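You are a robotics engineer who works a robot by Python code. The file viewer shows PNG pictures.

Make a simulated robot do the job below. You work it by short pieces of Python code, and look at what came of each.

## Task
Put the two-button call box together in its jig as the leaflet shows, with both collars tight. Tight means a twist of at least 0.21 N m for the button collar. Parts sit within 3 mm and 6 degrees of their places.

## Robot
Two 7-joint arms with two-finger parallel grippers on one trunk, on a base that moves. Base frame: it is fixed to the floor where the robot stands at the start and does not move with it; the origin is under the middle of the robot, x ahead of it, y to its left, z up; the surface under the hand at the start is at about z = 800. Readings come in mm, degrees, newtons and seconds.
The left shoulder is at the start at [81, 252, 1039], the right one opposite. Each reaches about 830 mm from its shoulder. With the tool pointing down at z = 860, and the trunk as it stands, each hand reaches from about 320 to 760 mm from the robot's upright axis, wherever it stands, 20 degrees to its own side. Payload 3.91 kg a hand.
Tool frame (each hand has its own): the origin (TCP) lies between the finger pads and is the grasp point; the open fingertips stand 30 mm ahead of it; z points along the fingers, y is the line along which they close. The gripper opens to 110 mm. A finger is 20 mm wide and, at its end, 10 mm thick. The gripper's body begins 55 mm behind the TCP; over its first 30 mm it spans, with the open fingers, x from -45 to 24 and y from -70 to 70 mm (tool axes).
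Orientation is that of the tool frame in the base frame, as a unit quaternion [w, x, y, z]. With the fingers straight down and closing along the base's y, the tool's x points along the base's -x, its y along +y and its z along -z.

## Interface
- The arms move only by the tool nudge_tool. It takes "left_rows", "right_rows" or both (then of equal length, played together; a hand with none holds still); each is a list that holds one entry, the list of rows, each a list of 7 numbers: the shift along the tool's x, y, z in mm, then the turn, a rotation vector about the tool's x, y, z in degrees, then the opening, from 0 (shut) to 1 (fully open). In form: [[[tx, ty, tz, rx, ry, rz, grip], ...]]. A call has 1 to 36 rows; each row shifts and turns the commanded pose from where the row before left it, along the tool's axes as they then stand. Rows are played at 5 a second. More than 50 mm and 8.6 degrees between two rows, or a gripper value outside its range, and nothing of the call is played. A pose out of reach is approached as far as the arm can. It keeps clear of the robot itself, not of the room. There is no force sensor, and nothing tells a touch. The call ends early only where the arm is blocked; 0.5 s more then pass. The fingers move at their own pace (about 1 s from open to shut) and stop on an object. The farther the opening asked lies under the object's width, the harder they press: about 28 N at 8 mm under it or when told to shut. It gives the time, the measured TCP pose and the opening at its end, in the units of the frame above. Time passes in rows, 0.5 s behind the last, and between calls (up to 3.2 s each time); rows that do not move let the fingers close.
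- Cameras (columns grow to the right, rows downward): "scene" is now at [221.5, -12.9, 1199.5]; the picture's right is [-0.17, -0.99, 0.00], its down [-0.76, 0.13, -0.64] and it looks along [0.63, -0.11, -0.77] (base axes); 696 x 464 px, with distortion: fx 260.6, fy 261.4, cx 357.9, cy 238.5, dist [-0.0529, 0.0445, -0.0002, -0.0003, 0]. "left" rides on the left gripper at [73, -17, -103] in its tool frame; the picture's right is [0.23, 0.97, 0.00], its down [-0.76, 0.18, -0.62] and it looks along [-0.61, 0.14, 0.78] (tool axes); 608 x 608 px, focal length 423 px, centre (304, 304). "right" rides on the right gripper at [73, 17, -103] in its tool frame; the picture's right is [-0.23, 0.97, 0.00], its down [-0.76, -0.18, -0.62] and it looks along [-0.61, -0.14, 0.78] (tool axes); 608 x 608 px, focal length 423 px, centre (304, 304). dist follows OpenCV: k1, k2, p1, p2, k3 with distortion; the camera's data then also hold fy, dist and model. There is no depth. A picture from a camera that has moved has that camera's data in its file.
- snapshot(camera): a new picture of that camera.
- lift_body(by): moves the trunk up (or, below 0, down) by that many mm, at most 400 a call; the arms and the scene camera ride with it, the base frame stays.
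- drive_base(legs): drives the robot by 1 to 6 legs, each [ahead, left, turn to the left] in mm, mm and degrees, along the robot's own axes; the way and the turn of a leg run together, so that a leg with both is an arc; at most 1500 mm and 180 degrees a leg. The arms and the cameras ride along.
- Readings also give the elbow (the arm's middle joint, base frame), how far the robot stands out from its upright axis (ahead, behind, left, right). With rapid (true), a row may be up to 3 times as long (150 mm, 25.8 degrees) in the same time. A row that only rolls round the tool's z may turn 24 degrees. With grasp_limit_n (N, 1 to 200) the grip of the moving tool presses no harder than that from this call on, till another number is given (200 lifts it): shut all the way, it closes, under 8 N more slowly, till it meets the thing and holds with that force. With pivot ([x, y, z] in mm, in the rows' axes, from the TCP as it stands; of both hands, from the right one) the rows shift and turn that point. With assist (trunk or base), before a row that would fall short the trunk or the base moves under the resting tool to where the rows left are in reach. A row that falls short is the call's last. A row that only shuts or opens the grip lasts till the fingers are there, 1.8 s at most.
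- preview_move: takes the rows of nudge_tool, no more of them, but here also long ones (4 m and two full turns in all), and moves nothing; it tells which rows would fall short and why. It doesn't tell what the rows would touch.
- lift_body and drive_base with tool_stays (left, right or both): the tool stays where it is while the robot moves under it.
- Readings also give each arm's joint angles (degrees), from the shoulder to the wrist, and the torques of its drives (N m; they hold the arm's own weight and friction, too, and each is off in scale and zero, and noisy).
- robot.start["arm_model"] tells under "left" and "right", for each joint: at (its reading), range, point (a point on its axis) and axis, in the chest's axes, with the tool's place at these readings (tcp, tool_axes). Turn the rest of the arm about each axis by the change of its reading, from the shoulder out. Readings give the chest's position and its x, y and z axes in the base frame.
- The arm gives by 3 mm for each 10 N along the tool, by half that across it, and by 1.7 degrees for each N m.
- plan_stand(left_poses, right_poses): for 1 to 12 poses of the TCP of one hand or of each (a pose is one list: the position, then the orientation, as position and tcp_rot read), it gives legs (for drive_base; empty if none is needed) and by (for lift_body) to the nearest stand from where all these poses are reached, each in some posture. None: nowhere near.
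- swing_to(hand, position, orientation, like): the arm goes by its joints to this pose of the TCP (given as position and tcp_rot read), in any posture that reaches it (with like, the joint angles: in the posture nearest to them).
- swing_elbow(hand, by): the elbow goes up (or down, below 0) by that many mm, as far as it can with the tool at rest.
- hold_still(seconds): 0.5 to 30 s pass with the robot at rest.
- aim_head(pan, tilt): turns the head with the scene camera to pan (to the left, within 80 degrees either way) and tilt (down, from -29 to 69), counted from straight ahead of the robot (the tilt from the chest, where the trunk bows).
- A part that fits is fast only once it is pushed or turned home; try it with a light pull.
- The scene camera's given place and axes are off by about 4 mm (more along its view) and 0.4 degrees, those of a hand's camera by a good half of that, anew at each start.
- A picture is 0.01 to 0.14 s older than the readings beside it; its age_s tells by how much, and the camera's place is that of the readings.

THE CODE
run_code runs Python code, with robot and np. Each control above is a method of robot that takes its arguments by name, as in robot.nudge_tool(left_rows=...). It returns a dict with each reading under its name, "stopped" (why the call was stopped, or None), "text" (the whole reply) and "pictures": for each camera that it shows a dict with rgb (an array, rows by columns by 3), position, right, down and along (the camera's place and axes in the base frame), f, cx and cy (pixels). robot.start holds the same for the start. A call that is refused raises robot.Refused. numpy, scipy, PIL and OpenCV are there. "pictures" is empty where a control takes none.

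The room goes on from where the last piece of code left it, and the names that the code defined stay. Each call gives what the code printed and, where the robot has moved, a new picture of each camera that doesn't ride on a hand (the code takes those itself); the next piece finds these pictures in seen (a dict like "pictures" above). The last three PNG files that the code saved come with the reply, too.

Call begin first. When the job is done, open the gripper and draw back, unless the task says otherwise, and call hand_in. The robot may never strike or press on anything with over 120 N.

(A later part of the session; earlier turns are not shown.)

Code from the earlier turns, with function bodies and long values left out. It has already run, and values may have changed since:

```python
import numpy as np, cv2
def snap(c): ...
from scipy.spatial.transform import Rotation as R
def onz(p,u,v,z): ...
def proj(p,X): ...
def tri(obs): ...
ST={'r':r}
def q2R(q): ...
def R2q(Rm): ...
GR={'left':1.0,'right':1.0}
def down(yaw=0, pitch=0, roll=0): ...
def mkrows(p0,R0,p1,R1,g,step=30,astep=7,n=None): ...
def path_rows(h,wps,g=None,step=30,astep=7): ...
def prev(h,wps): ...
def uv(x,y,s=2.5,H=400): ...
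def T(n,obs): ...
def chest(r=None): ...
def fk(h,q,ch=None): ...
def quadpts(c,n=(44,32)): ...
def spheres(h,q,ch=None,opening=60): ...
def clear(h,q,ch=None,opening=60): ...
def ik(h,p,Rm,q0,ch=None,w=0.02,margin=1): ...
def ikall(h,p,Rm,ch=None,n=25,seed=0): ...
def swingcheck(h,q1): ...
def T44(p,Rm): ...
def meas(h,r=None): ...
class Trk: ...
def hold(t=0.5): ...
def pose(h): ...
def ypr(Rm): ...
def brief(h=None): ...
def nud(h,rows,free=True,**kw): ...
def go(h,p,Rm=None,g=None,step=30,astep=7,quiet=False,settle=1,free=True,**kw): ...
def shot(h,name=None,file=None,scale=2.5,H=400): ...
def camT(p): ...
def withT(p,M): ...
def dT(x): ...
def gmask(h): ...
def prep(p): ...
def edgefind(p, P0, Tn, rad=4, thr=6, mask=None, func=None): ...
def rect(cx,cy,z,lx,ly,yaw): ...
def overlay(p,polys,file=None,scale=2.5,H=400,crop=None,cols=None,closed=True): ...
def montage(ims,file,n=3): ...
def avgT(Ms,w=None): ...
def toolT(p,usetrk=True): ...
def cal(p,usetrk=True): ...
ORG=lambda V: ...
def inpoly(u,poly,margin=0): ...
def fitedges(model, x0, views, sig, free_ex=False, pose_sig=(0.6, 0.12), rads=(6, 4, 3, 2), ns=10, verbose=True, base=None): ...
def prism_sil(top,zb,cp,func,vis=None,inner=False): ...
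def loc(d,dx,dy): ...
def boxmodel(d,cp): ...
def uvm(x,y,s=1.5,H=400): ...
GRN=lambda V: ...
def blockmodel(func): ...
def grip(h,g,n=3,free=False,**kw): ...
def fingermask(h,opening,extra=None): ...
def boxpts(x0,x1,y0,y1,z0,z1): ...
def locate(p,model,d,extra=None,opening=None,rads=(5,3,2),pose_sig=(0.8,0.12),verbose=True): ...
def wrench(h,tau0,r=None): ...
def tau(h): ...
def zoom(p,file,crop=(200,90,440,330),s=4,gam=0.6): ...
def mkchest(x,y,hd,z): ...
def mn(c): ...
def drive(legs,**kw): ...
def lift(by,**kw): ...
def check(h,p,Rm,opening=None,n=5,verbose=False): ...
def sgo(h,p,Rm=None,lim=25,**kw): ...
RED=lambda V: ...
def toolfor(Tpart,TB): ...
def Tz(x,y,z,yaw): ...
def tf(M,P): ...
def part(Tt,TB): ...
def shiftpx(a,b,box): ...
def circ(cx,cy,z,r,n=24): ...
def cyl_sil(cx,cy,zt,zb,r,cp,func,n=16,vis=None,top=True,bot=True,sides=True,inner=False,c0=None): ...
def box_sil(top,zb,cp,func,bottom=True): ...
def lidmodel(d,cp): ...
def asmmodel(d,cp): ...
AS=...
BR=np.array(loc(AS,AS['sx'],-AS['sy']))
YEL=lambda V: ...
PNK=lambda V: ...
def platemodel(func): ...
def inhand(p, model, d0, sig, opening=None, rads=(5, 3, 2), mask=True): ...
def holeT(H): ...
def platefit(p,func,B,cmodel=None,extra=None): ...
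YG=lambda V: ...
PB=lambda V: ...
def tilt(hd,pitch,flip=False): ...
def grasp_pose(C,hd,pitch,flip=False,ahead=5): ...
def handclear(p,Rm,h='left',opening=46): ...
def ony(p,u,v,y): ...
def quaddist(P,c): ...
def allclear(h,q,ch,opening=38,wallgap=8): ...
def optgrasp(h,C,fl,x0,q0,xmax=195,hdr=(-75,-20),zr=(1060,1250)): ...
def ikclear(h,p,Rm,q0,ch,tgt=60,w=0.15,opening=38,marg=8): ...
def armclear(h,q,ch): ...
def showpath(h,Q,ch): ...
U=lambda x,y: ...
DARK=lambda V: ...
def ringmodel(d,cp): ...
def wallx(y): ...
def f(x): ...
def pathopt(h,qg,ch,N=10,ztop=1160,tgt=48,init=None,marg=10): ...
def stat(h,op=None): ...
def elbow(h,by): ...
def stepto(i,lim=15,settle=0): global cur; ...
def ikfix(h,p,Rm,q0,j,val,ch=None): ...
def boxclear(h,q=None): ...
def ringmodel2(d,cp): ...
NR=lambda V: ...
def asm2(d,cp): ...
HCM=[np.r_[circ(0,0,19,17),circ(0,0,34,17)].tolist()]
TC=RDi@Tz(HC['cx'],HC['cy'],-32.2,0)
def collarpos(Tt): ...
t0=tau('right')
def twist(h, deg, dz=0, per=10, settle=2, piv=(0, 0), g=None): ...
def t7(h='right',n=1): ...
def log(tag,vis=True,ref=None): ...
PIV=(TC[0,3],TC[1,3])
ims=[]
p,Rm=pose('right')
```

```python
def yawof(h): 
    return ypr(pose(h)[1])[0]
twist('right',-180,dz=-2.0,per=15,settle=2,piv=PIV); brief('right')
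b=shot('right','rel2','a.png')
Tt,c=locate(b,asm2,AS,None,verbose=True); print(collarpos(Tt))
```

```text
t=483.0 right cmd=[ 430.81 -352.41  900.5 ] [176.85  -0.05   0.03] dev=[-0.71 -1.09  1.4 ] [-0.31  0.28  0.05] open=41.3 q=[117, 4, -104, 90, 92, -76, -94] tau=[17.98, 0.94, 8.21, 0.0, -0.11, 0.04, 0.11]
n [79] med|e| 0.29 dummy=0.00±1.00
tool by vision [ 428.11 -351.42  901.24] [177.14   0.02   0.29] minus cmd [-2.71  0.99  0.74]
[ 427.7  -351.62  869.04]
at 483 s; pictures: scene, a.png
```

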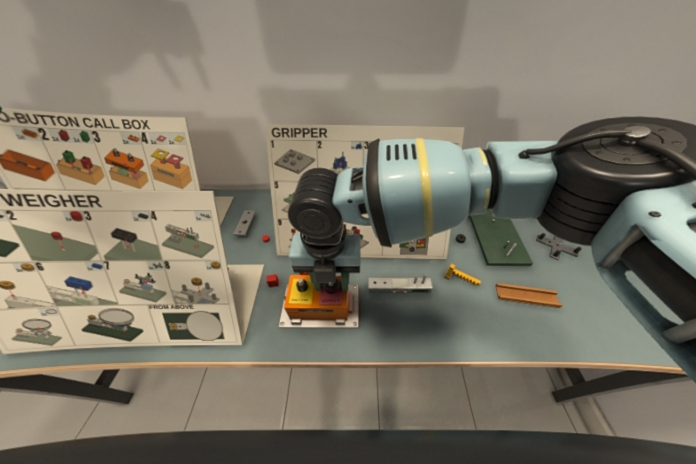

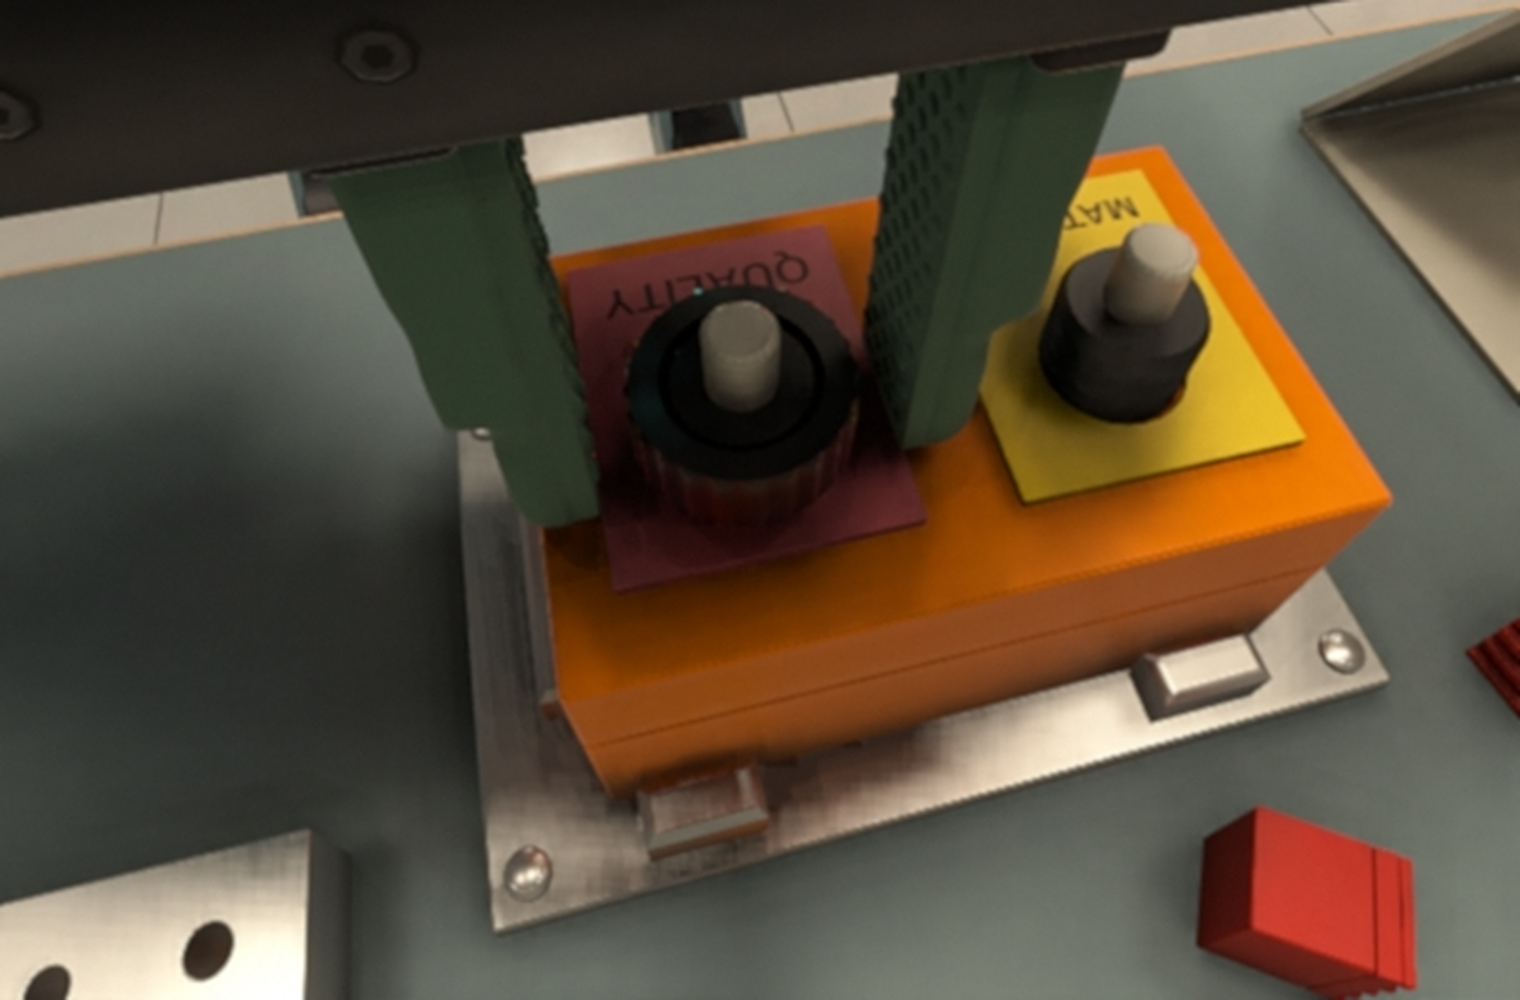

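```python
p,Rm=pose('right'); go('right',p+[0.5,0,-0.7],Rm,free=False)
tb=[]
for i in range(4): hold(0.5); tb.append(tau('right'))
t0=np.mean(tb,0); print(t0)
grip('right',0,n=4)
def tw(deg,dz,lim=0.3,stepdeg=30,h='right'):
    n=int(round(abs(deg)/stepdeg))
    for i in range(n):
        r=twist(h,deg/n,dz=dz/n,per=10,settle=1,piv=PIV)
        lag=(meas(h)[1]*pose(h)[1].inv()).as_rotvec(degrees=True)[2]
        print('yaw',round(yawof(h),1),'lag',round(lag,2),'cz',pose(h)[0][2].round(1),'mz',meas(h)[0][2],'F',wrench(h,t0),'t7',tau(h)[6],'open',ST['r'][h+'_opening'])
        if r.get('bad') or abs(tau(h)[6]-t0[6])>lim: return False
    return True
tw(180,-1.0,lim=0.2)
b=shot('right','s2','a.png')
```

```text
t=483.6 right cmd=[ 431.31 -352.41  899.8 ] [176.85  -0.05   0.03] dev=[-2.61  0.41 -0.2 ] [-0.19  0.28 -0.06] open=41.3 q=[117, 4, -104, 90, 92, -76, -94] tau=[18.12, 0.1, 8.02, -0.36, -0.12, 0.06, 0.12]
[18.49  0.31  8.07 -0.12 -0.08  0.01  0.07]
t=487.2 right cmd=[ 431.31 -352.41  899.8 ] [176.85  -0.05   0.03] dev=[-2.51  0.71  0.  ] [-0.2   0.16  0.4 ] open=31.5 q=[117, 4, -105, 90, 93, -76, -94] tau=[18.29, 0.58, 8.21, -0.02, 0.04, -0.01, 0.02]
yaw 146.9 lag 0.15 cz 899.6 mz 899.6 F [ 0.65 -0.69  0.65] t7 0.1 open 31.5
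yaw 116.9 lag -0.04 cz 899.5 mz 899.1 F [ 0.65 -0.68  0.26] t7 0.06 open 31.4
yaw 86.9 lag 0.07 cz 899.3 mz 899.0 F [-0.49 -2.62 -2.28] t7 0.08 open 31.4
yaw 56.9 lag 0.02 cz 899.1 mz 898.9 F [-2.12 -3.05 -2.74] t7 0.1 open 31.4
yaw 26.9 lag 0.11 cz 899.0 mz 898.7 F [-3.59 -1.02 -0.25] t7 0.13 open 31.4
yaw -3.1 lag 0.05 cz 898.8 mz 900.3 F [-2.36  0.33 -4.12] t7 0.1 open 31.4
at 493 s; pictures: scene, a.png
```

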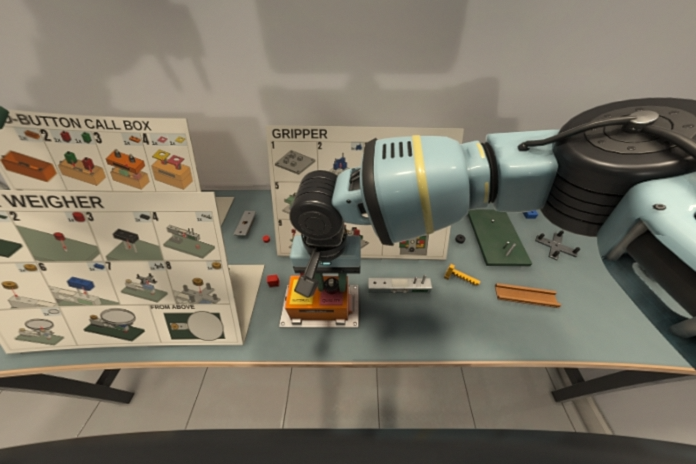

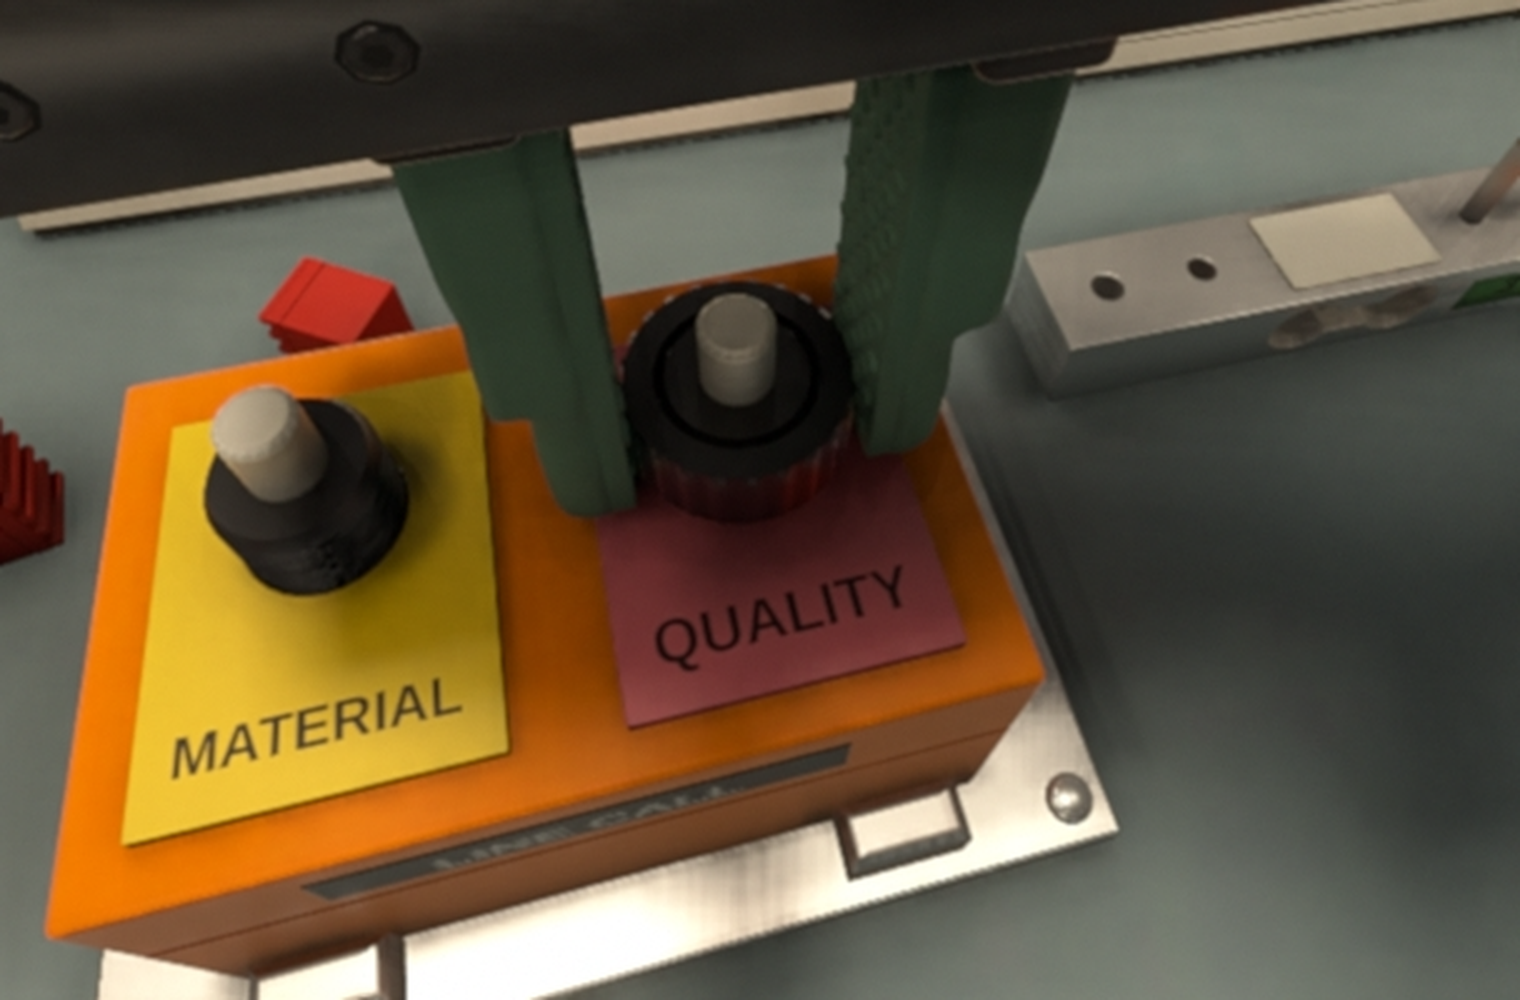

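```python
def regrip(z=899.8,back=180,h='right'):
    grip(h,41/110,n=3)
    twist(h,-back,dz=z-pose(h)[0][2],per=15,settle=2,piv=PIV); brief(h)
    global t0
    tb=[]
    for i in range(3): hold(0.5); tb.append(tau(h))
    t0=np.mean(tb,0); print('t0',t0)
    grip(h,0,n=4)
p,Rm=pose('right')
grip('right',41/110,n=3)
go('right',p+[0.8,0.3,0],Rm,free=False)
regrip()
tw(180,-0.8,lim=0.16,stepdeg=15)
b=shot('right','s3','a.png')
```

```text
t=494.3 right cmd=[ 430.55 -352.48  898.8 ] [-3.15 -0.05  0.03] dev=[-1.95 -0.32 -0.2 ] [-0.02  0.19  0.05] open=40.9 q=[119, 3, -108, 90, 95, -72, 86] tau=[18.5, 1.03, 8.09, -0.39, -0.06, 0.01, 0.0]
t=494.8 right cmd=[ 431.35 -352.18  898.8 ] [-3.15 -0.05  0.03] dev=[-1.15 -0.82  0.1 ] [-0.03  0.07  0.05] open=40.9 q=[119, 3, -108, 90, 95, -72, 86] tau=[17.83, 0.35, 8.45, -0.56, -0.01, -0.05, 0.04]
t=495.5 right cmd=[ 431.35 -352.18  898.8 ] [-3.15 -0.05  0.03] dev=[-1.35 -0.72  0.  ] [-0.03  0.07  0.05] open=40.9 q=[119, 3, -108, 90, 95, -72, 86] tau=[18.4, 0.4, 8.04, -0.58, -0.09, 0.01, 0.02]
t=498.4 right cmd=[ 432.11 -352.11  899.8 ] [176.85  -0.05   0.03] dev=[-0.71 -0.59  0.1 ] [-0.31  0.17  0.17] open=40.9 q=[116, 4, -104, 90, 92, -76, -94] tau=[18.95, 0.2, 8.21, 0.0, -0.04, -0.02, 0.11]
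t0 [18.47  0.44  8.18 -0.08 -0.1   0.02  0.05]
t=501.5 right cmd=[ 432.11 -352.11  899.8 ] [176.85  -0.05   0.03] dev=[-0.71 -0.39  0.3 ] [-0.31  0.17  0.05] open=30.9 q=[116, 4, -104, 90, 92, -76, -94] tau=[18.55, 0.44, 8.24, -0.07, -0.07, -0.01, 0.09]
yaw 161.9 lag 0.2 cz 899.7 mz 900.0 F [0.23 0.06 0.85] t7 0.08 open 30.9
yaw 146.9 lag 0.01 cz 899.7 mz 900.0 F [ 0.06  0.19 -0.  ] t7 0.08 open 30.9
yaw 131.9 lag 0.09 cz 899.6 mz 898.7 F [ 0.46  0.09 -0.19] t7 0.12 open 30.9
yaw 116.9 lag 0.06 cz 899.5 mz 900.6 F [-0.31  0.07 -0.27] t7 0.12 open 30.9
yaw 101.9 lag 0.0 cz 899.5 mz 900.5 F [ 0.26  0.05 -1.87] t7 0.11 open 30.9
yaw 86.9 lag 0.23 cz 899.4 mz 900.4 F [-0.09 -0.59 -0.18] t7 0.06 open 30.9
yaw 71.9 lag 0.01 cz 899.3 mz 900.4 F [-0.01 -0.71 -0.09] t7 0.12 open 30.9
yaw 56.9 lag 0.02 cz 899.3 mz 899.9 F [ 0.09 -0.41  2.58] t7 0.03 open 30.9
yaw 41.9 lag 0.09 cz 899.2 mz 900.4 F [-0.5  -0.81  2.23] t7 0.12 open 30.9
yaw 26.9 lag 0.11 cz 899.1 mz 900.1 F [ 0.47 -0.41  2.21] t7 0.09 open 30.9
yaw 11.9 lag -0.03 cz 899.1 mz 899.8 F [0.51 0.2  0.22] t7 0.08 open 30.9
yaw -3.1 lag 0.05 cz 899.0 mz 899.7 F [0.7  0.12 0.21] t7 0.11 open 30.9
at 511 s; pictures: scene, a.png
```

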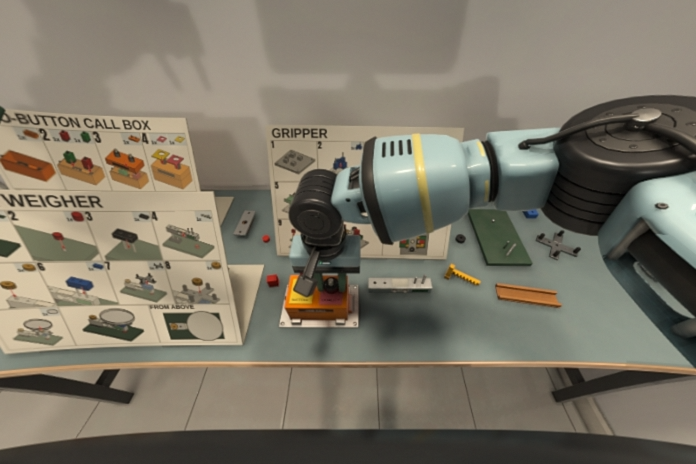

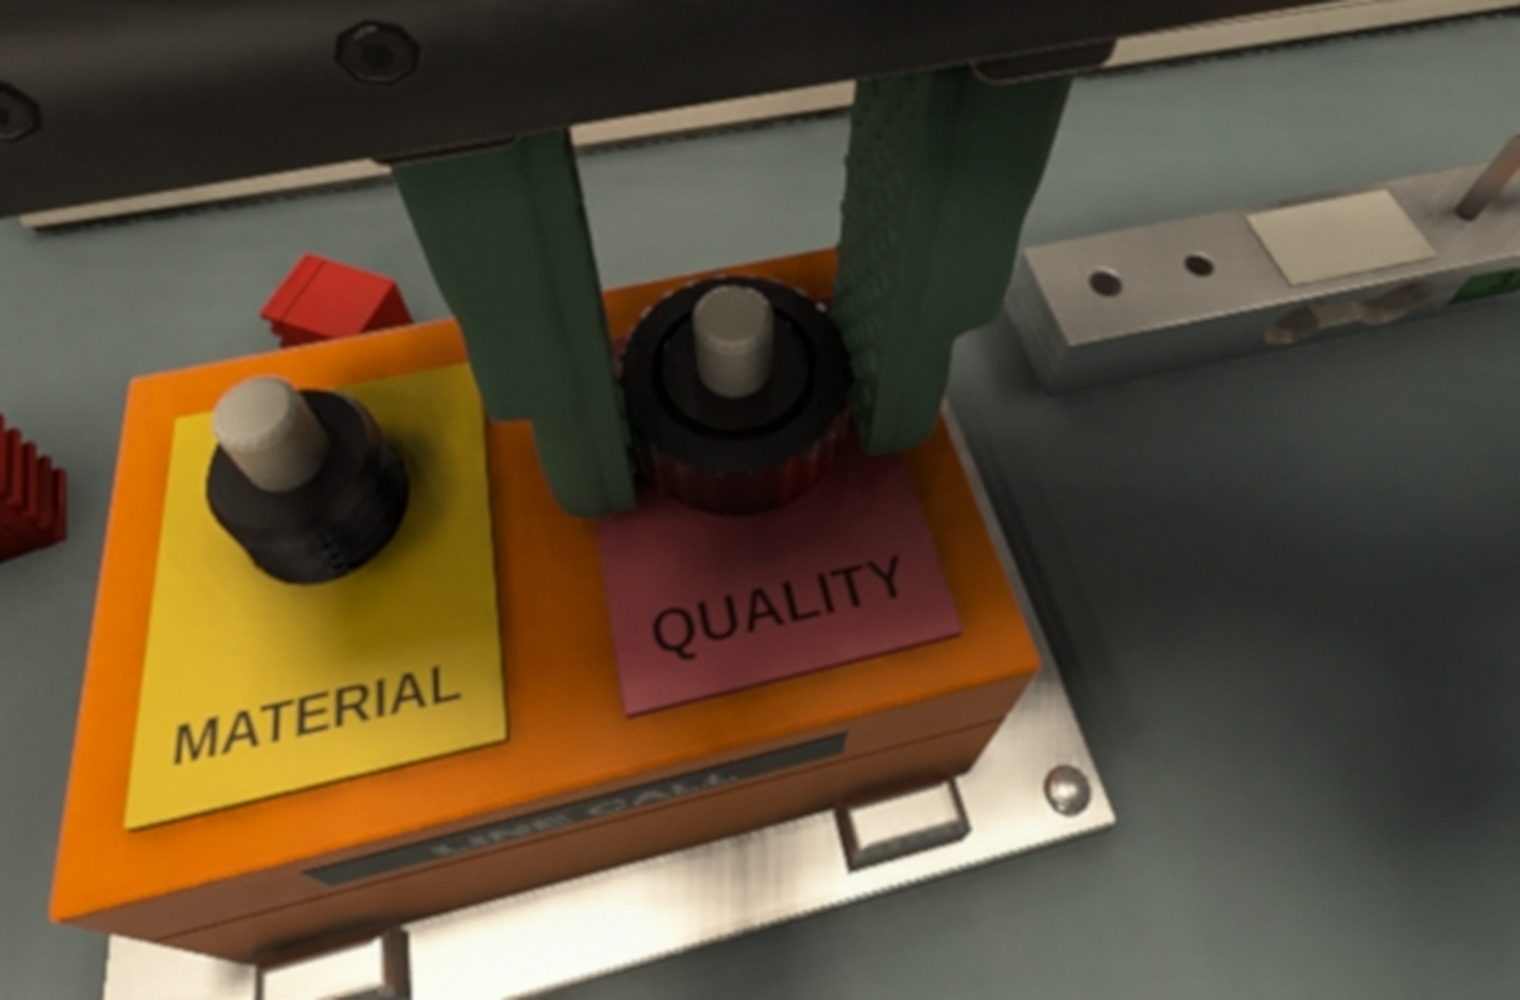

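```python
regrip(z=899.8)
tw(180,-1.2,lim=0.14,stepdeg=10)
b=shot('right','s4','a.png')
```

```text
t=512.1 right cmd=[ 431.35 -352.18  899.  ] [-3.15 -0.05  0.03] dev=[-2.45  0.58  0.5 ] [0.1  0.53 0.05] open=41.2 q=[120, 3, -108, 90, 96, -72, 86] tau=[18.18, 0.46, 8.08, -0.61, -0.1, 0.1, 0.09]
t=515.0 right cmd=[ 432.11 -352.11  899.8 ] [176.85  -0.05   0.03] dev=[-1.21 -0.69  0.5 ] [-0.31  0.4   0.51] open=41.2 q=[116, 4, -104, 89, 93, -76, -95] tau=[18.04, 0.02, 8.32, -0.24, -0.02, -0.05, 0.1]
t0 [18.59  0.43  8.16 -0.22 -0.09  0.    0.08]
t=518.1 right cmd=[ 432.11 -352.11  899.8 ] [176.85  -0.05   0.03] dev=[-1.21 -0.49  0.6 ] [-0.19  0.39  0.28] open=31.3 q=[117, 4, -104, 89, 92, -76, -95] tau=[18.52, 0.69, 7.96, -0.03, -0.13, -0.03, 0.07]
yaw 166.9 lag 0.18 cz 899.7 mz 900.3 F [-0.06 -0.08  0.02] t7 0.11 open 31.3
yaw 156.9 lag 0.08 cz 899.7 mz 900.3 F [-0.02 -0.18  0.22] t7 0.09 open 31.3
yaw 146.9 lag 0.04 cz 899.6 mz 900.3 F [-2.24  0.44 -2.88] t7 0.1 open 31.3
yaw 136.9 lag 0.08 cz 899.5 mz 900.4 F [-2.46 -0.09 -2.01] t7 0.02 open 31.3
yaw 126.9 lag 0.17 cz 899.5 mz 900.2 F [-0.74  0.42 -2.44] t7 0.11 open 31.3
yaw 116.9 lag 0.22 cz 899.4 mz 900.3 F [-2.43 -0.23 -0.52] t7 0.09 open 31.3
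yaw 106.9 lag 0.23 cz 899.3 mz 900.2 F [-1.18 -0.45 -0.82] t7 0.12 open 31.3
yaw 96.9 lag -0.12 cz 899.3 mz 900.1 F [-2.46 -0.03 -2.26] t7 0.09 open 31.3
yaw 86.9 lag 0.07 cz 899.2 mz 900.8 F [-2.8   0.63 -2.84] t7 0.04 open 31.3
yaw 76.9 lag -0.09 cz 899.1 mz 900.7 F [-2.99  0.07 -3.01] t7 0.13 open 30.7
yaw 66.9 lag 0.3 cz 899.1 mz 900.7 F [-3.15 -0.21 -3.54] t7 0.1 open 30.7
yaw 56.9 lag 0.12 cz 899.0 mz 900.7 F [-4.04 -0.12 -2.87] t7 0.05 open 30.7
yaw 46.9 lag 0.07 cz 898.9 mz 900.6 F [-2.99  0.53 -3.93] t7 0.14 open 30.7
yaw 36.9 lag 0.13 cz 898.9 mz 900.5 F [-1.49  0.37 -3.77] t7 0.09 open 30.7
yaw 26.9 lag -0.03 cz 898.8 mz 899.7 F [-2.56  0.13 -1.53] t7 0.06 open 30.7
yaw 16.9 lag 0.17 cz 898.7 mz 899.6 F [-1.12  0.37 -3.22] t7 0.08 open 30.7
yaw 6.9 lag -0.09 cz 898.7 mz 899.5 F [-1.57  1.38 -4.58] t7 0.05 open 30.7
yaw -3.1 lag 0.17 cz 898.6 mz 899.4 F [-1.6   0.87 -3.26] t7 0.11 open 30.7
at 528 s; pictures: scene, a.png
```

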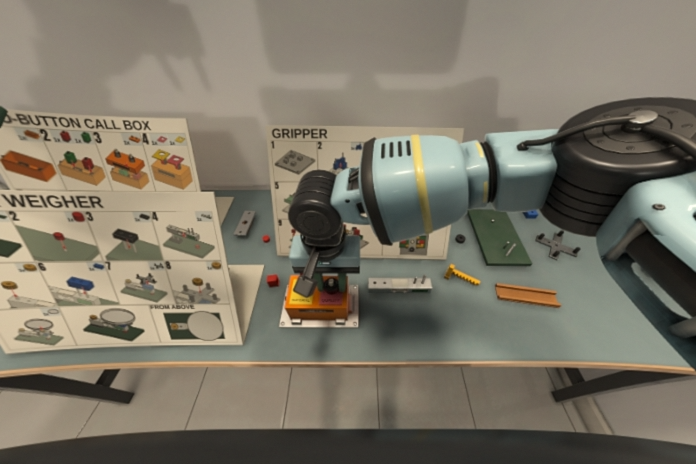

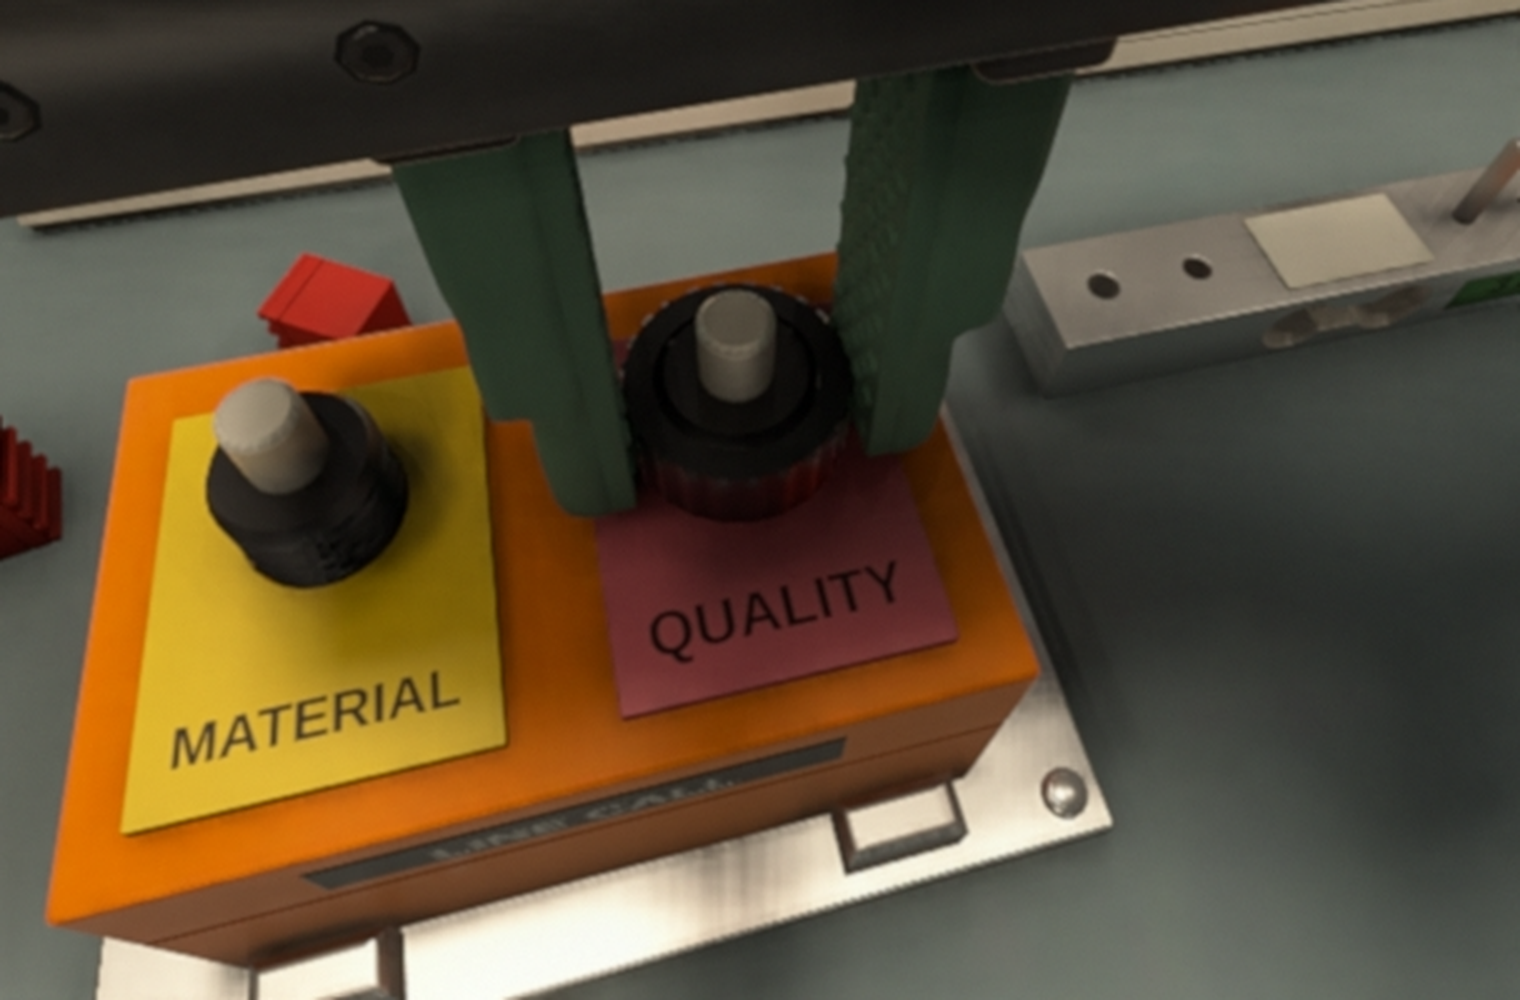

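```python
regrip(z=899.6)
tw(180,-0.75,lim=0.14,stepdeg=10)
b=shot('right','s5','a.png')
```

```text
t=529.3 right cmd=[ 431.35 -352.18  898.6 ] [-3.15 -0.05  0.03] dev=[-2.45  0.08  0.6 ] [-0.48  0.31  0.05] open=40.9 q=[120, 3, -108, 90, 96, -73, 86] tau=[18.52, 0.72, 8.14, -0.59, -0.05, 0.0, 0.0]
t=532.3 right cmd=[ 432.11 -352.11  899.6 ] [176.85  -0.05   0.03] dev=[-2.41  0.71  1.1 ] [-0.42  0.4   0.4 ] open=40.9 q=[117, 4, -104, 90, 93, -76, -95] tau=[17.9, 0.82, 8.32, -0.28, -0.02, -0.07, 0.03]
t0 [18.3   0.66  8.13 -0.15 -0.07  0.01  0.06]
t=535.5 right cmd=[ 432.11 -352.11  899.6 ] [176.85  -0.05   0.03] dev=[-2.21  0.71  1.  ] [-0.31  0.28  0.28] open=30.9 q=[117, 4, -104, 89, 93, -76, -94] tau=[18.29, 0.71, 8.18, -0.1, -0.07, -0.01, 0.06]
yaw 166.9 lag 0.18 cz 899.6 mz 900.5 F [-0.12 -0.34  0.2 ] t7 0.11 open 30.9
yaw 156.9 lag -0.03 cz 899.5 mz 900.6 F [-0.99 -1.93  0.08] t7 0.1 open 30.9
yaw 146.9 lag 0.04 cz 899.5 mz 900.7 F [-1.74 -2.57  0.23] t7 0.03 open 30.9
yaw 136.9 lag 0.33 cz 899.4 mz 900.5 F [-0.73 -2.1  -1.87] t7 0.14 open 30.9
yaw 126.9 lag 0.07 cz 899.4 mz 900.4 F [-2.24 -2.49 -1.97] t7 0.1 open 30.9
yaw 116.9 lag 0.06 cz 899.4 mz 900.4 F [-2.46 -2.85 -2.51] t7 0.09 open 30.9
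yaw 106.9 lag 0.23 cz 899.3 mz 900.3 F [-2.77 -2.97 -1.76] t7 0.12 open 30.9
yaw 96.9 lag 0.2 cz 899.3 mz 900.4 F [-1.94 -3.87 -0.33] t7 0.08 open 30.9
yaw 86.9 lag 0.39 cz 899.2 mz 900.5 F [-2.41 -0.61 -0.95] t7 0.09 open 30.9
yaw 76.9 lag -0.09 cz 899.2 mz 900.5 F [-2.35 -2.63 -2.23] t7 0.11 open 30.9
yaw 66.9 lag 0.15 cz 899.1 mz 900.6 F [-2.74 -3.06 -1.95] t7 0.11 open 30.9
yaw 56.9 lag 0.02 cz 899.1 mz 900.6 F [-2.06 -2.85 -0.32] t7 0.09 open 30.9
yaw 46.9 lag 0.18 cz 899.1 mz 899.2 F [-2.07 -1.   -0.53] t7 0.1 open 30.8
yaw 36.9 lag 0.23 cz 899.0 mz 899.2 F [-1.   -2.57 -0.62] t7 0.12 open 30.8
yaw 26.9 lag 0.22 cz 899.0 mz 899.1 F [-0.76 -2.59 -0.93] t7 0.1 open 30.8
yaw 16.9 lag 0.06 cz 898.9 mz 899.2 F [-1.53 -2.36 -0.55] t7 0.09 open 30.8
yaw 6.9 lag 0.26 cz 898.9 mz 899.1 F [-0.81 -3.17 -0.04] t7 0.09 open 30.5
yaw -3.1 lag 0.05 cz 898.9 mz 899.0 F [ 0.21 -1.13  2.62] t7 0.0 open 30.5
at 546 s; pictures: scene, a.png
```

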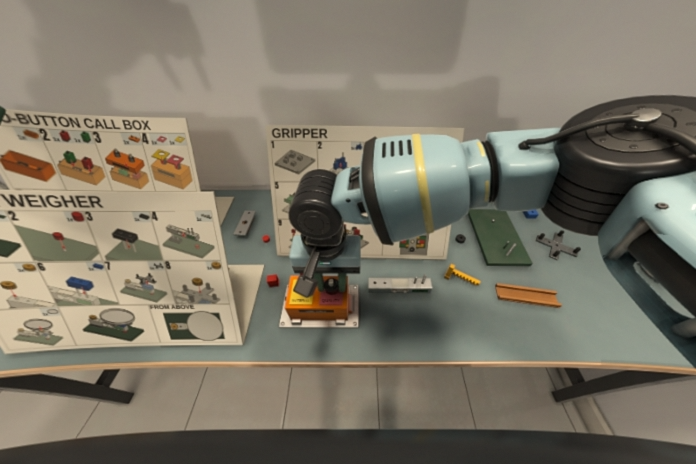

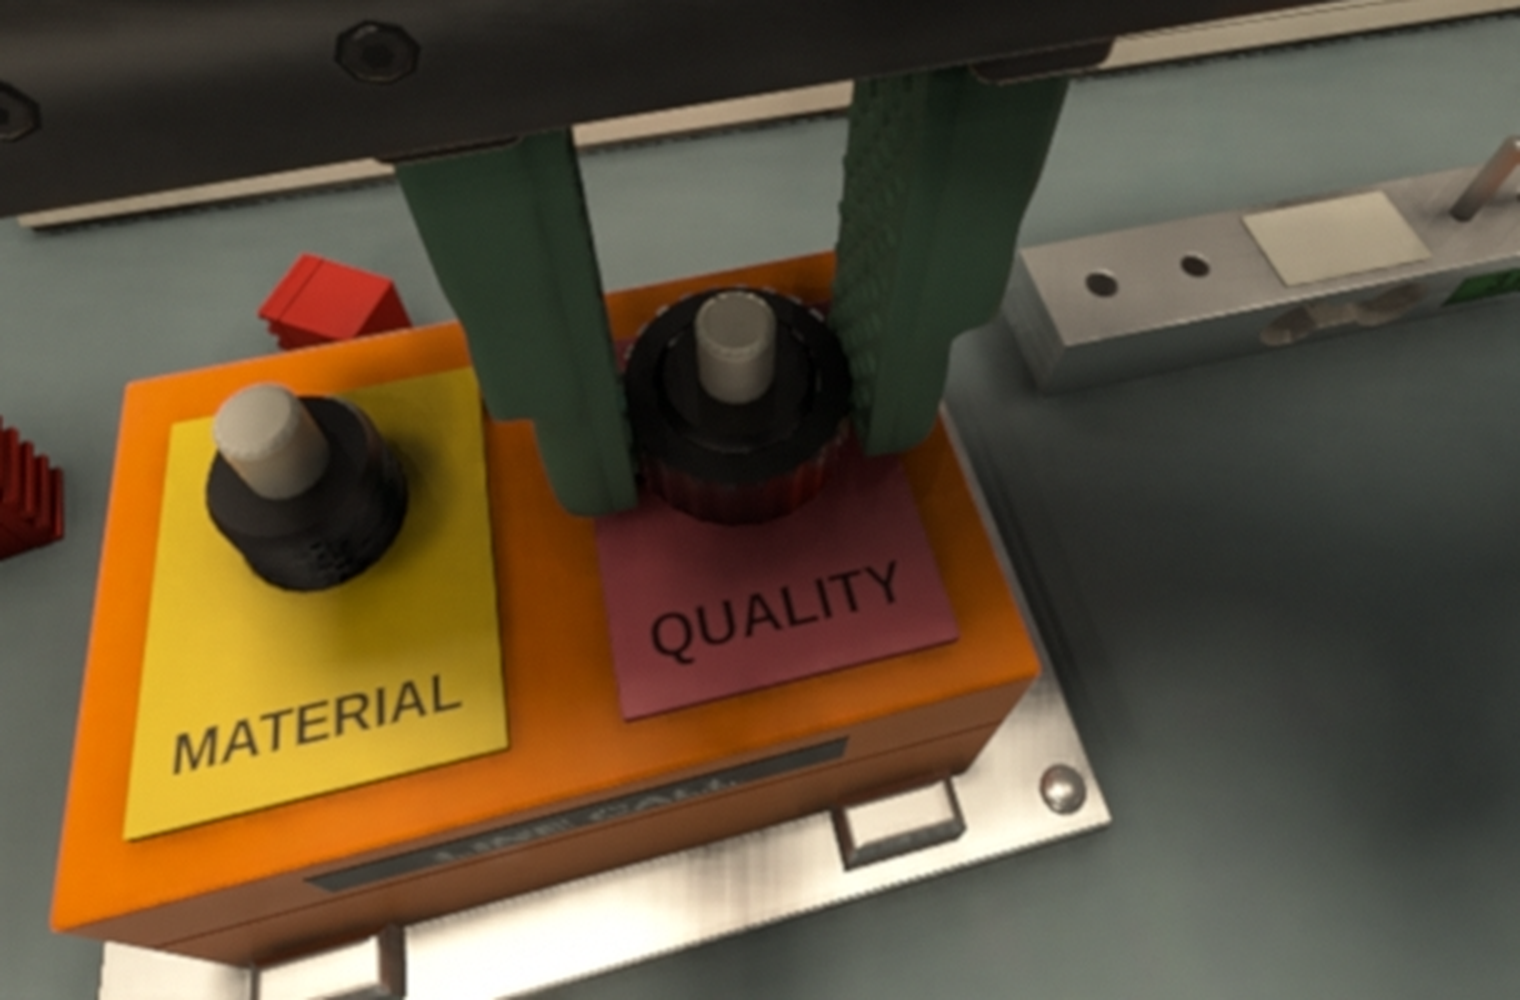

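```python
regrip(z=899.4)
ok=tw(180,-0.75,lim=0.14,stepdeg=10)
b=shot('right','s6','a.png')
```

```text
t=546.9 right cmd=[ 431.35 -352.18  898.85] [-3.15 -0.05  0.03] dev=[-2.05 -0.72  2.15] [-0.25  0.31  0.05] open=40.8 q=[120, 3, -108, 90, 96, -73, 86] tau=[18.24, 0.78, 8.04, -0.49, -0.07, 0.03, 0.03]
t=549.8 right cmd=[ 432.11 -352.11  899.4 ] [176.85  -0.05   0.03] dev=[-2.51 -0.69  0.2 ] [-0.53  0.4   0.51] open=40.8 q=[117, 4, -104, 90, 93, -76, -94] tau=[18.74, 0.95, 7.91, 0.08, -0.15, 0.09, 0.08]
t0 [18.62  0.69  8.2  -0.2  -0.07 -0.    0.08]
t=552.9 right cmd=[ 432.11 -352.11  899.4 ] [176.85  -0.05   0.03] dev=[-2.31 -0.19  0.4 ] [-0.65  0.29  0.4 ] open=30.6 q=[117, 4, -104, 90, 93, -76, -94] tau=[18.46, 0.59, 8.18, -0.28, -0.08, -0.14, 0.04]
yaw 166.9 lag 0.29 cz 899.4 mz 899.7 F [ 0.21 -0.33 -0.57] t7 0.1 open 30.6
yaw 156.9 lag 0.08 cz 899.3 mz 899.7 F [-1.65 -3.25  0.63] t7 0.13 open 30.6
yaw 146.9 lag 0.15 cz 899.3 mz 899.6 F [-0.72 -3.5  -0.4 ] t7 0.1 open 30.6
yaw 136.9 lag 0.33 cz 899.2 mz 899.7 F [-0.27 -3.18  2.27] t7 0.08 open 30.6
yaw 126.9 lag 0.02 cz 899.2 mz 899.7 F [-0.44 -2.47  0.38] t7 0.07 open 30.6
yaw 116.9 lag 0.22 cz 899.2 mz 899.7 F [-2.48 -4.25  0.6 ] t7 0.1 open 30.6
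yaw 106.9 lag -0.02 cz 899.1 mz 899.8 F [-2.35 -3.91 -0.05] t7 0.14 open 30.6
yaw 96.9 lag 0.2 cz 899.1 mz 899.8 F [-1.9  -3.91  0.39] t7 0.08 open 30.6
yaw 86.9 lag -0.09 cz 899.0 mz 899.9 F [-2.53 -3.28  0.16] t7 0.12 open 30.6
yaw 76.9 lag 0.23 cz 899.0 mz 900.0 F [-2.02 -4.08 -0.08] t7 0.15 open 30.6
yaw 66.9 lag 0.15 cz 898.9 mz 900.1 F [-1.79 -3.95 -0.82] t7 0.07 open 30.6
yaw 56.9 lag 0.02 cz 898.9 mz 900.3 F [-1.57 -2.81 -1.  ] t7 0.1 open 30.6
yaw 46.9 lag 0.07 cz 898.9 mz 900.2 F [-1.94 -2.83 -1.12] t7 0.15 open 30.6
yaw 36.9 lag 0.45 cz 898.8 mz 900.0 F [-1.58 -2.57 -1.19] t7 0.14 open 30.6
yaw 26.9 lag 0.33 cz 898.8 mz 899.8 F [-2.76 -2.35 -1.9 ] t7 0.17 open 30.6
yaw 16.9 lag 0.51 cz 898.7 mz 899.8 F [-2.57 -3.07  0.35] t7 0.18 open 30.6
yaw 6.9 lag 0.26 cz 898.7 mz 899.7 F [-2.15 -2.67 -0.52] t7 0.21 open 30.6
yaw -3.1 lag 0.74 cz 898.7 mz 900.9 F [-0.02 -2.41 -0.37] t7 0.29 open 31.4
at 564 s; pictures: scene, a.png
```

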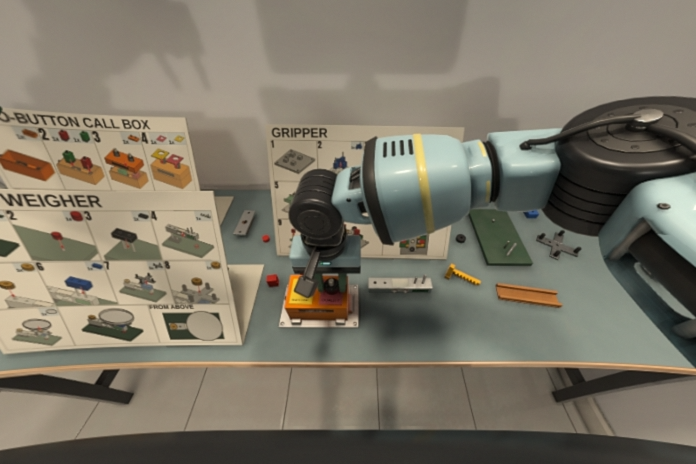

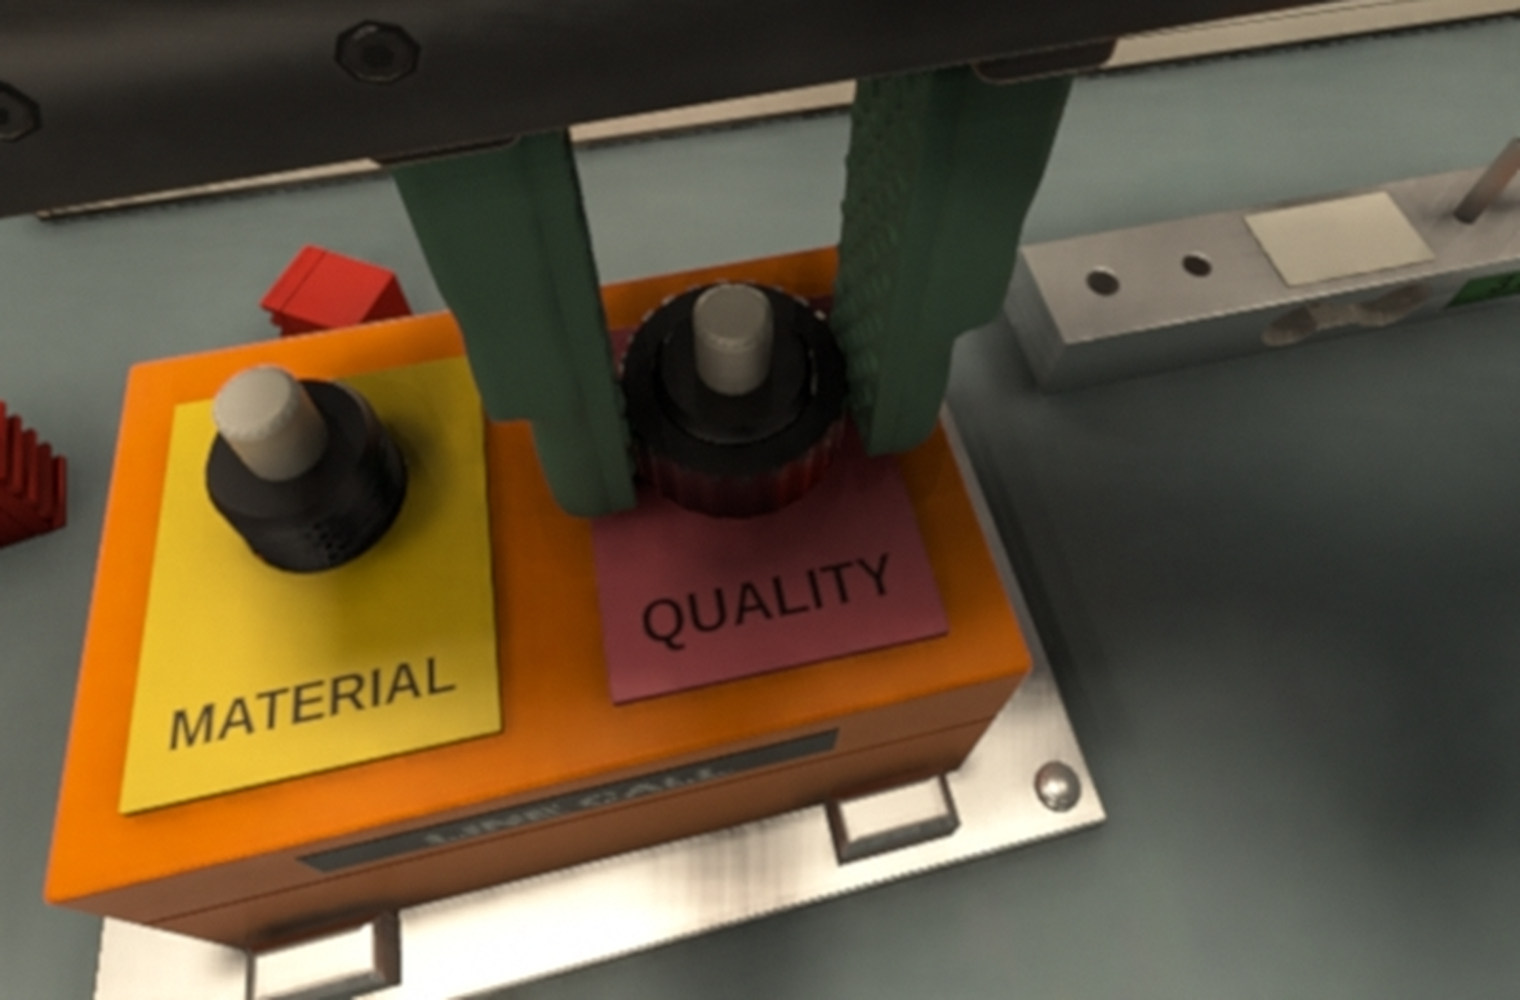

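```python
def avg7(n=8,h='right'):
    v=[];l=[]
    for i in range(n):
        hold(0.5);v.append(tau(h)[6]);l.append((meas(h)[1]*pose(h)[1].inv()).as_rotvec(degrees=True)[2])
    print('yaw',round(yawof(h),1),'t7',np.round(v,2),'mean',round(np.mean(v),3),'lag',round(np.mean(l),2),'open',ST['r'][h+'_opening'],'F',wrench(h,t0))
    return np.mean(v)
avg7()
print(platefit(b,PB,BR))
```

```text
yaw -3.1 t7 [0.19 0.16 0.14 0.15 0.13 0.14 0.14 0.13] mean 0.148 lag 0.51 open 31.2 F [ 0.66 -3.02  0.12]
n [27] med|e| 0.1 cx=421.00±0.21 cy=-350.68±0.14 yaw=-3.92±0.35 zt=867.20±0.54 lx=54.81±0.18 ly=43.94±0.16
({'cx': 420.99667860464905, 'cy': -350.6833035581787, 'yaw': -3.920845336042311, 'zt': 867.1986260944037, 'th': 1.6000000613586152, 'lx': 54.808594238253065, 'ly': 43.93917430363554, 'hx': 8.5, 'rh': 11.3}, {'position': array([ 354.83, -333.46, 1004.93]), 'right': array([ 0.27,  0.96, -0.01]), 'down': array([ 0.75, -0.21,  0.62]), 'along': array([ 0.6 , -0.17, -0.78]), 'f': 423.4, 'cx': 304.0, 'cy': 304.0, 'age_s': 0.03, 'rgb': array([[[ 94,  99,  93],
        [ 94, 100,  92],
        [ 94,  99,  91],
        ...,
        [124, 129, 117],
        [126, 131, 117],
        [125, 131, 116]],

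       [[ 95, 100,  93],
        [ 93,  98,  90],
        [ 95, 100,  92],
        ...,
        [125, 130, 117],
        [127, 132, 119],
        [127, 132, 119]],

       [[ 94,  99,  91],
        [ 95, 101,  92],
        [ 95, 100,  92],
        ...,
        [127, 130, 118],
        [126, 131, 118],
        [126, 131, 119]],

       ...,

       [[ 81,  92,  90],
        [ 82,  93,  90],
        [ 82,  93,  90],
        ...,
        [ 83,  97,  92],
        [ 82,  97,  93],
        [ 82,  97,  93]],

       [[ 83,  94,  91],
        [ 81,  93,  89],
        [ 83,  94,  90],
        ...,
        [ 82,  97,  93],
        [ 82,  97,  93],
        [ 83,  98,  94]],

       [[ 80,  92,  89],
        [ 80,  92,  89],
        [ 82,  93,  90],
        ...,
        [ 83,  98,  95],
        [ 82,  97,  94],
        [ 81,  95,  93]]], shape=(608, 608, 3), dtype=uint8), 'tp': array([ 431.35, -352.18,  898.65]), 'tR': Rotation.from_matrix(array([[-1.  ,  0.05, -0.  ],
                            [ 0.05,  1.  ,  0.  ],
                            [ 0.  ,  0.  , -1.  ]])), 'mp': array([ 427.6, -352.8,  900.9]), 'mR': Rotation.from_matrix(array([[-1.  ,  0.04, -0.01],
                            [ 0.04,  1.  , -0.  ],
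                            [ 0.01, -0.  , -1.  ]])), 'D': array([[  0.5 ,  -0.01,   0.87, 307.21],
       [  0.01,   1.  ,   0.  , 388.12],
       [ -0.87,   0.01,   0.5 , 272.33],
       [  0.  ,   0.  ,   0.  ,   1.  ]]), 'hand': 'right', 'q': [119.9, 3.0, -107.6, 90.1, 95.9, -72.9, 85.2], 'ch': (array([  24.9, -382.4, 1166.6]), array([[ 0.91,  0.05,  0.42],
       [-0.04,  1.  , -0.02],
       [-0.42, -0.  ,  0.91]])), 'img': [array([[ 94.12,  93.97,  93.92, ..., 124.6 , 125.62, 125.59],
       [ 94.37,  94.07,  94.33, ..., 125.27, 126.21, 126.38],
       [ 94.2 ,  94.33,  94.64, ..., 125.86, 126.04, 125.98],
       ...,
       [ 81.49,  81.78,  81.94, ...,  82.72,  82.38,  82.37],
       [ 81.73,  81.53,  82.19, ...,  82.42,  82.18,  82.29],
       [ 80.58,  80.75,  81.8 , ...,  82.48,  82.04,  81.57]], shape=(608, 608)), array([[ 99.29,  99.42,  99.26, ..., 129.55, 130.78, 131.2 ],
       [ 99.47,  99.32,  99.53, ..., 129.87, 131.16, 131.54],
       [ 99.54,  99.84,  99.94, ..., 129.84, 130.63, 130.93],
       ...,
       [ 92.54,  92.91,  92.98, ...,  96.92,  96.92,  97.09],
       [ 93.07,  93.03,  93.3 , ...,  97.11,  97.07,  97.11],
       [ 92.39,  92.47,  92.85, ...,  97.41,  96.87,  95.97]], shape=(608, 608)), array([[ 92.66,  91.8 ,  91.28, ..., 117.2 , 117.19, 116.84],
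       [ 92.2 ,  91.41,  91.45, ..., 117.32, 118.09, 118.33],
       [ 91.54,  91.44,  91.67, ..., 117.43, 118.04, 118.58],
       ...,
       [ 90.11,  89.92,  89.84, ...,  92.75,  92.98,  93.32],
       [ 90.11,  89.63,  89.91, ...,  93.39,  93.3 ,  93.5 ],
       [ 89.35,  89.32,  89.84, ...,  94.4 ,  93.82,  93.35]], shape=(608, 608))]})
at 568 s; pictures: scene
```

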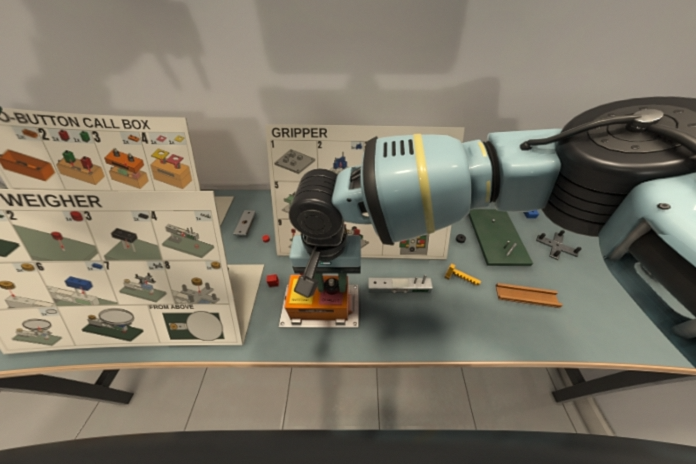

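```python
grip('right',0,n=3,grasp_limit_n=18)
a0=shot('right','k0')
def tighten(nmax,target,per=5,h='right',dzp=-1.5/360):
    vals=[]
    for i in range(nmax):
        r=twist(h,per,dz=dzp*per,per=per/2,settle=0,piv=PIV)
        lag=(meas(h)[1]*pose(h)[1].inv()).as_rotvec(degrees=True)[2]
        vals.append(tau(h)[6])
        print('yaw',round(yawof(h),1),'lag',round(lag,2),'mz',meas(h)[0][2],'F',wrench(h,t0),'t7',tau(h)[6],'open',ST['r'][h+'_opening'])
        if r.get('bad') or np.mean(vals[-2:])>target or vals[-1]>target+0.08: break
    return vals
tighten(6,0.42)
a1=shot('right','k1','a.png')
```

```text
t=568.3 right cmd=[ 431.35 -352.18  898.65] [-3.15 -0.05  0.03] dev=[-3.65 -0.52  2.25] [-0.12  0.65  0.28] open=31.0 q=[120, 3, -108, 90, 96, -73, 86] tau=[19.0, 1.93, 8.49, -0.59, -0.11, -0.55, 0.05]
yaw -8.1 lag 0.47 mz 900.9 F [ 0.28 -0.33  2.54] t7 0.27 open 31.0
yaw -13.1 lag 0.74 mz 900.8 F [-0.5  -3.29  1.41] t7 0.36 open 31.1
yaw -18.1 lag 0.65 mz 900.5 F [ 0.71 -3.32  1.38] t7 0.33 open 31.1
yaw -23.1 lag 0.41 mz 901.1 F [ 0.27 -2.55  0.05] t7 0.27 open 31.1
yaw -28.1 lag 0.49 mz 900.5 F [ 0.06 -3.33  0.73] t7 0.23 open 31.2
yaw -33.1 lag 0.26 mz 900.6 F [ 0.08 -4.07  0.75] t7 0.13 open 30.4
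at 573 s; pictures: scene, a.png
```

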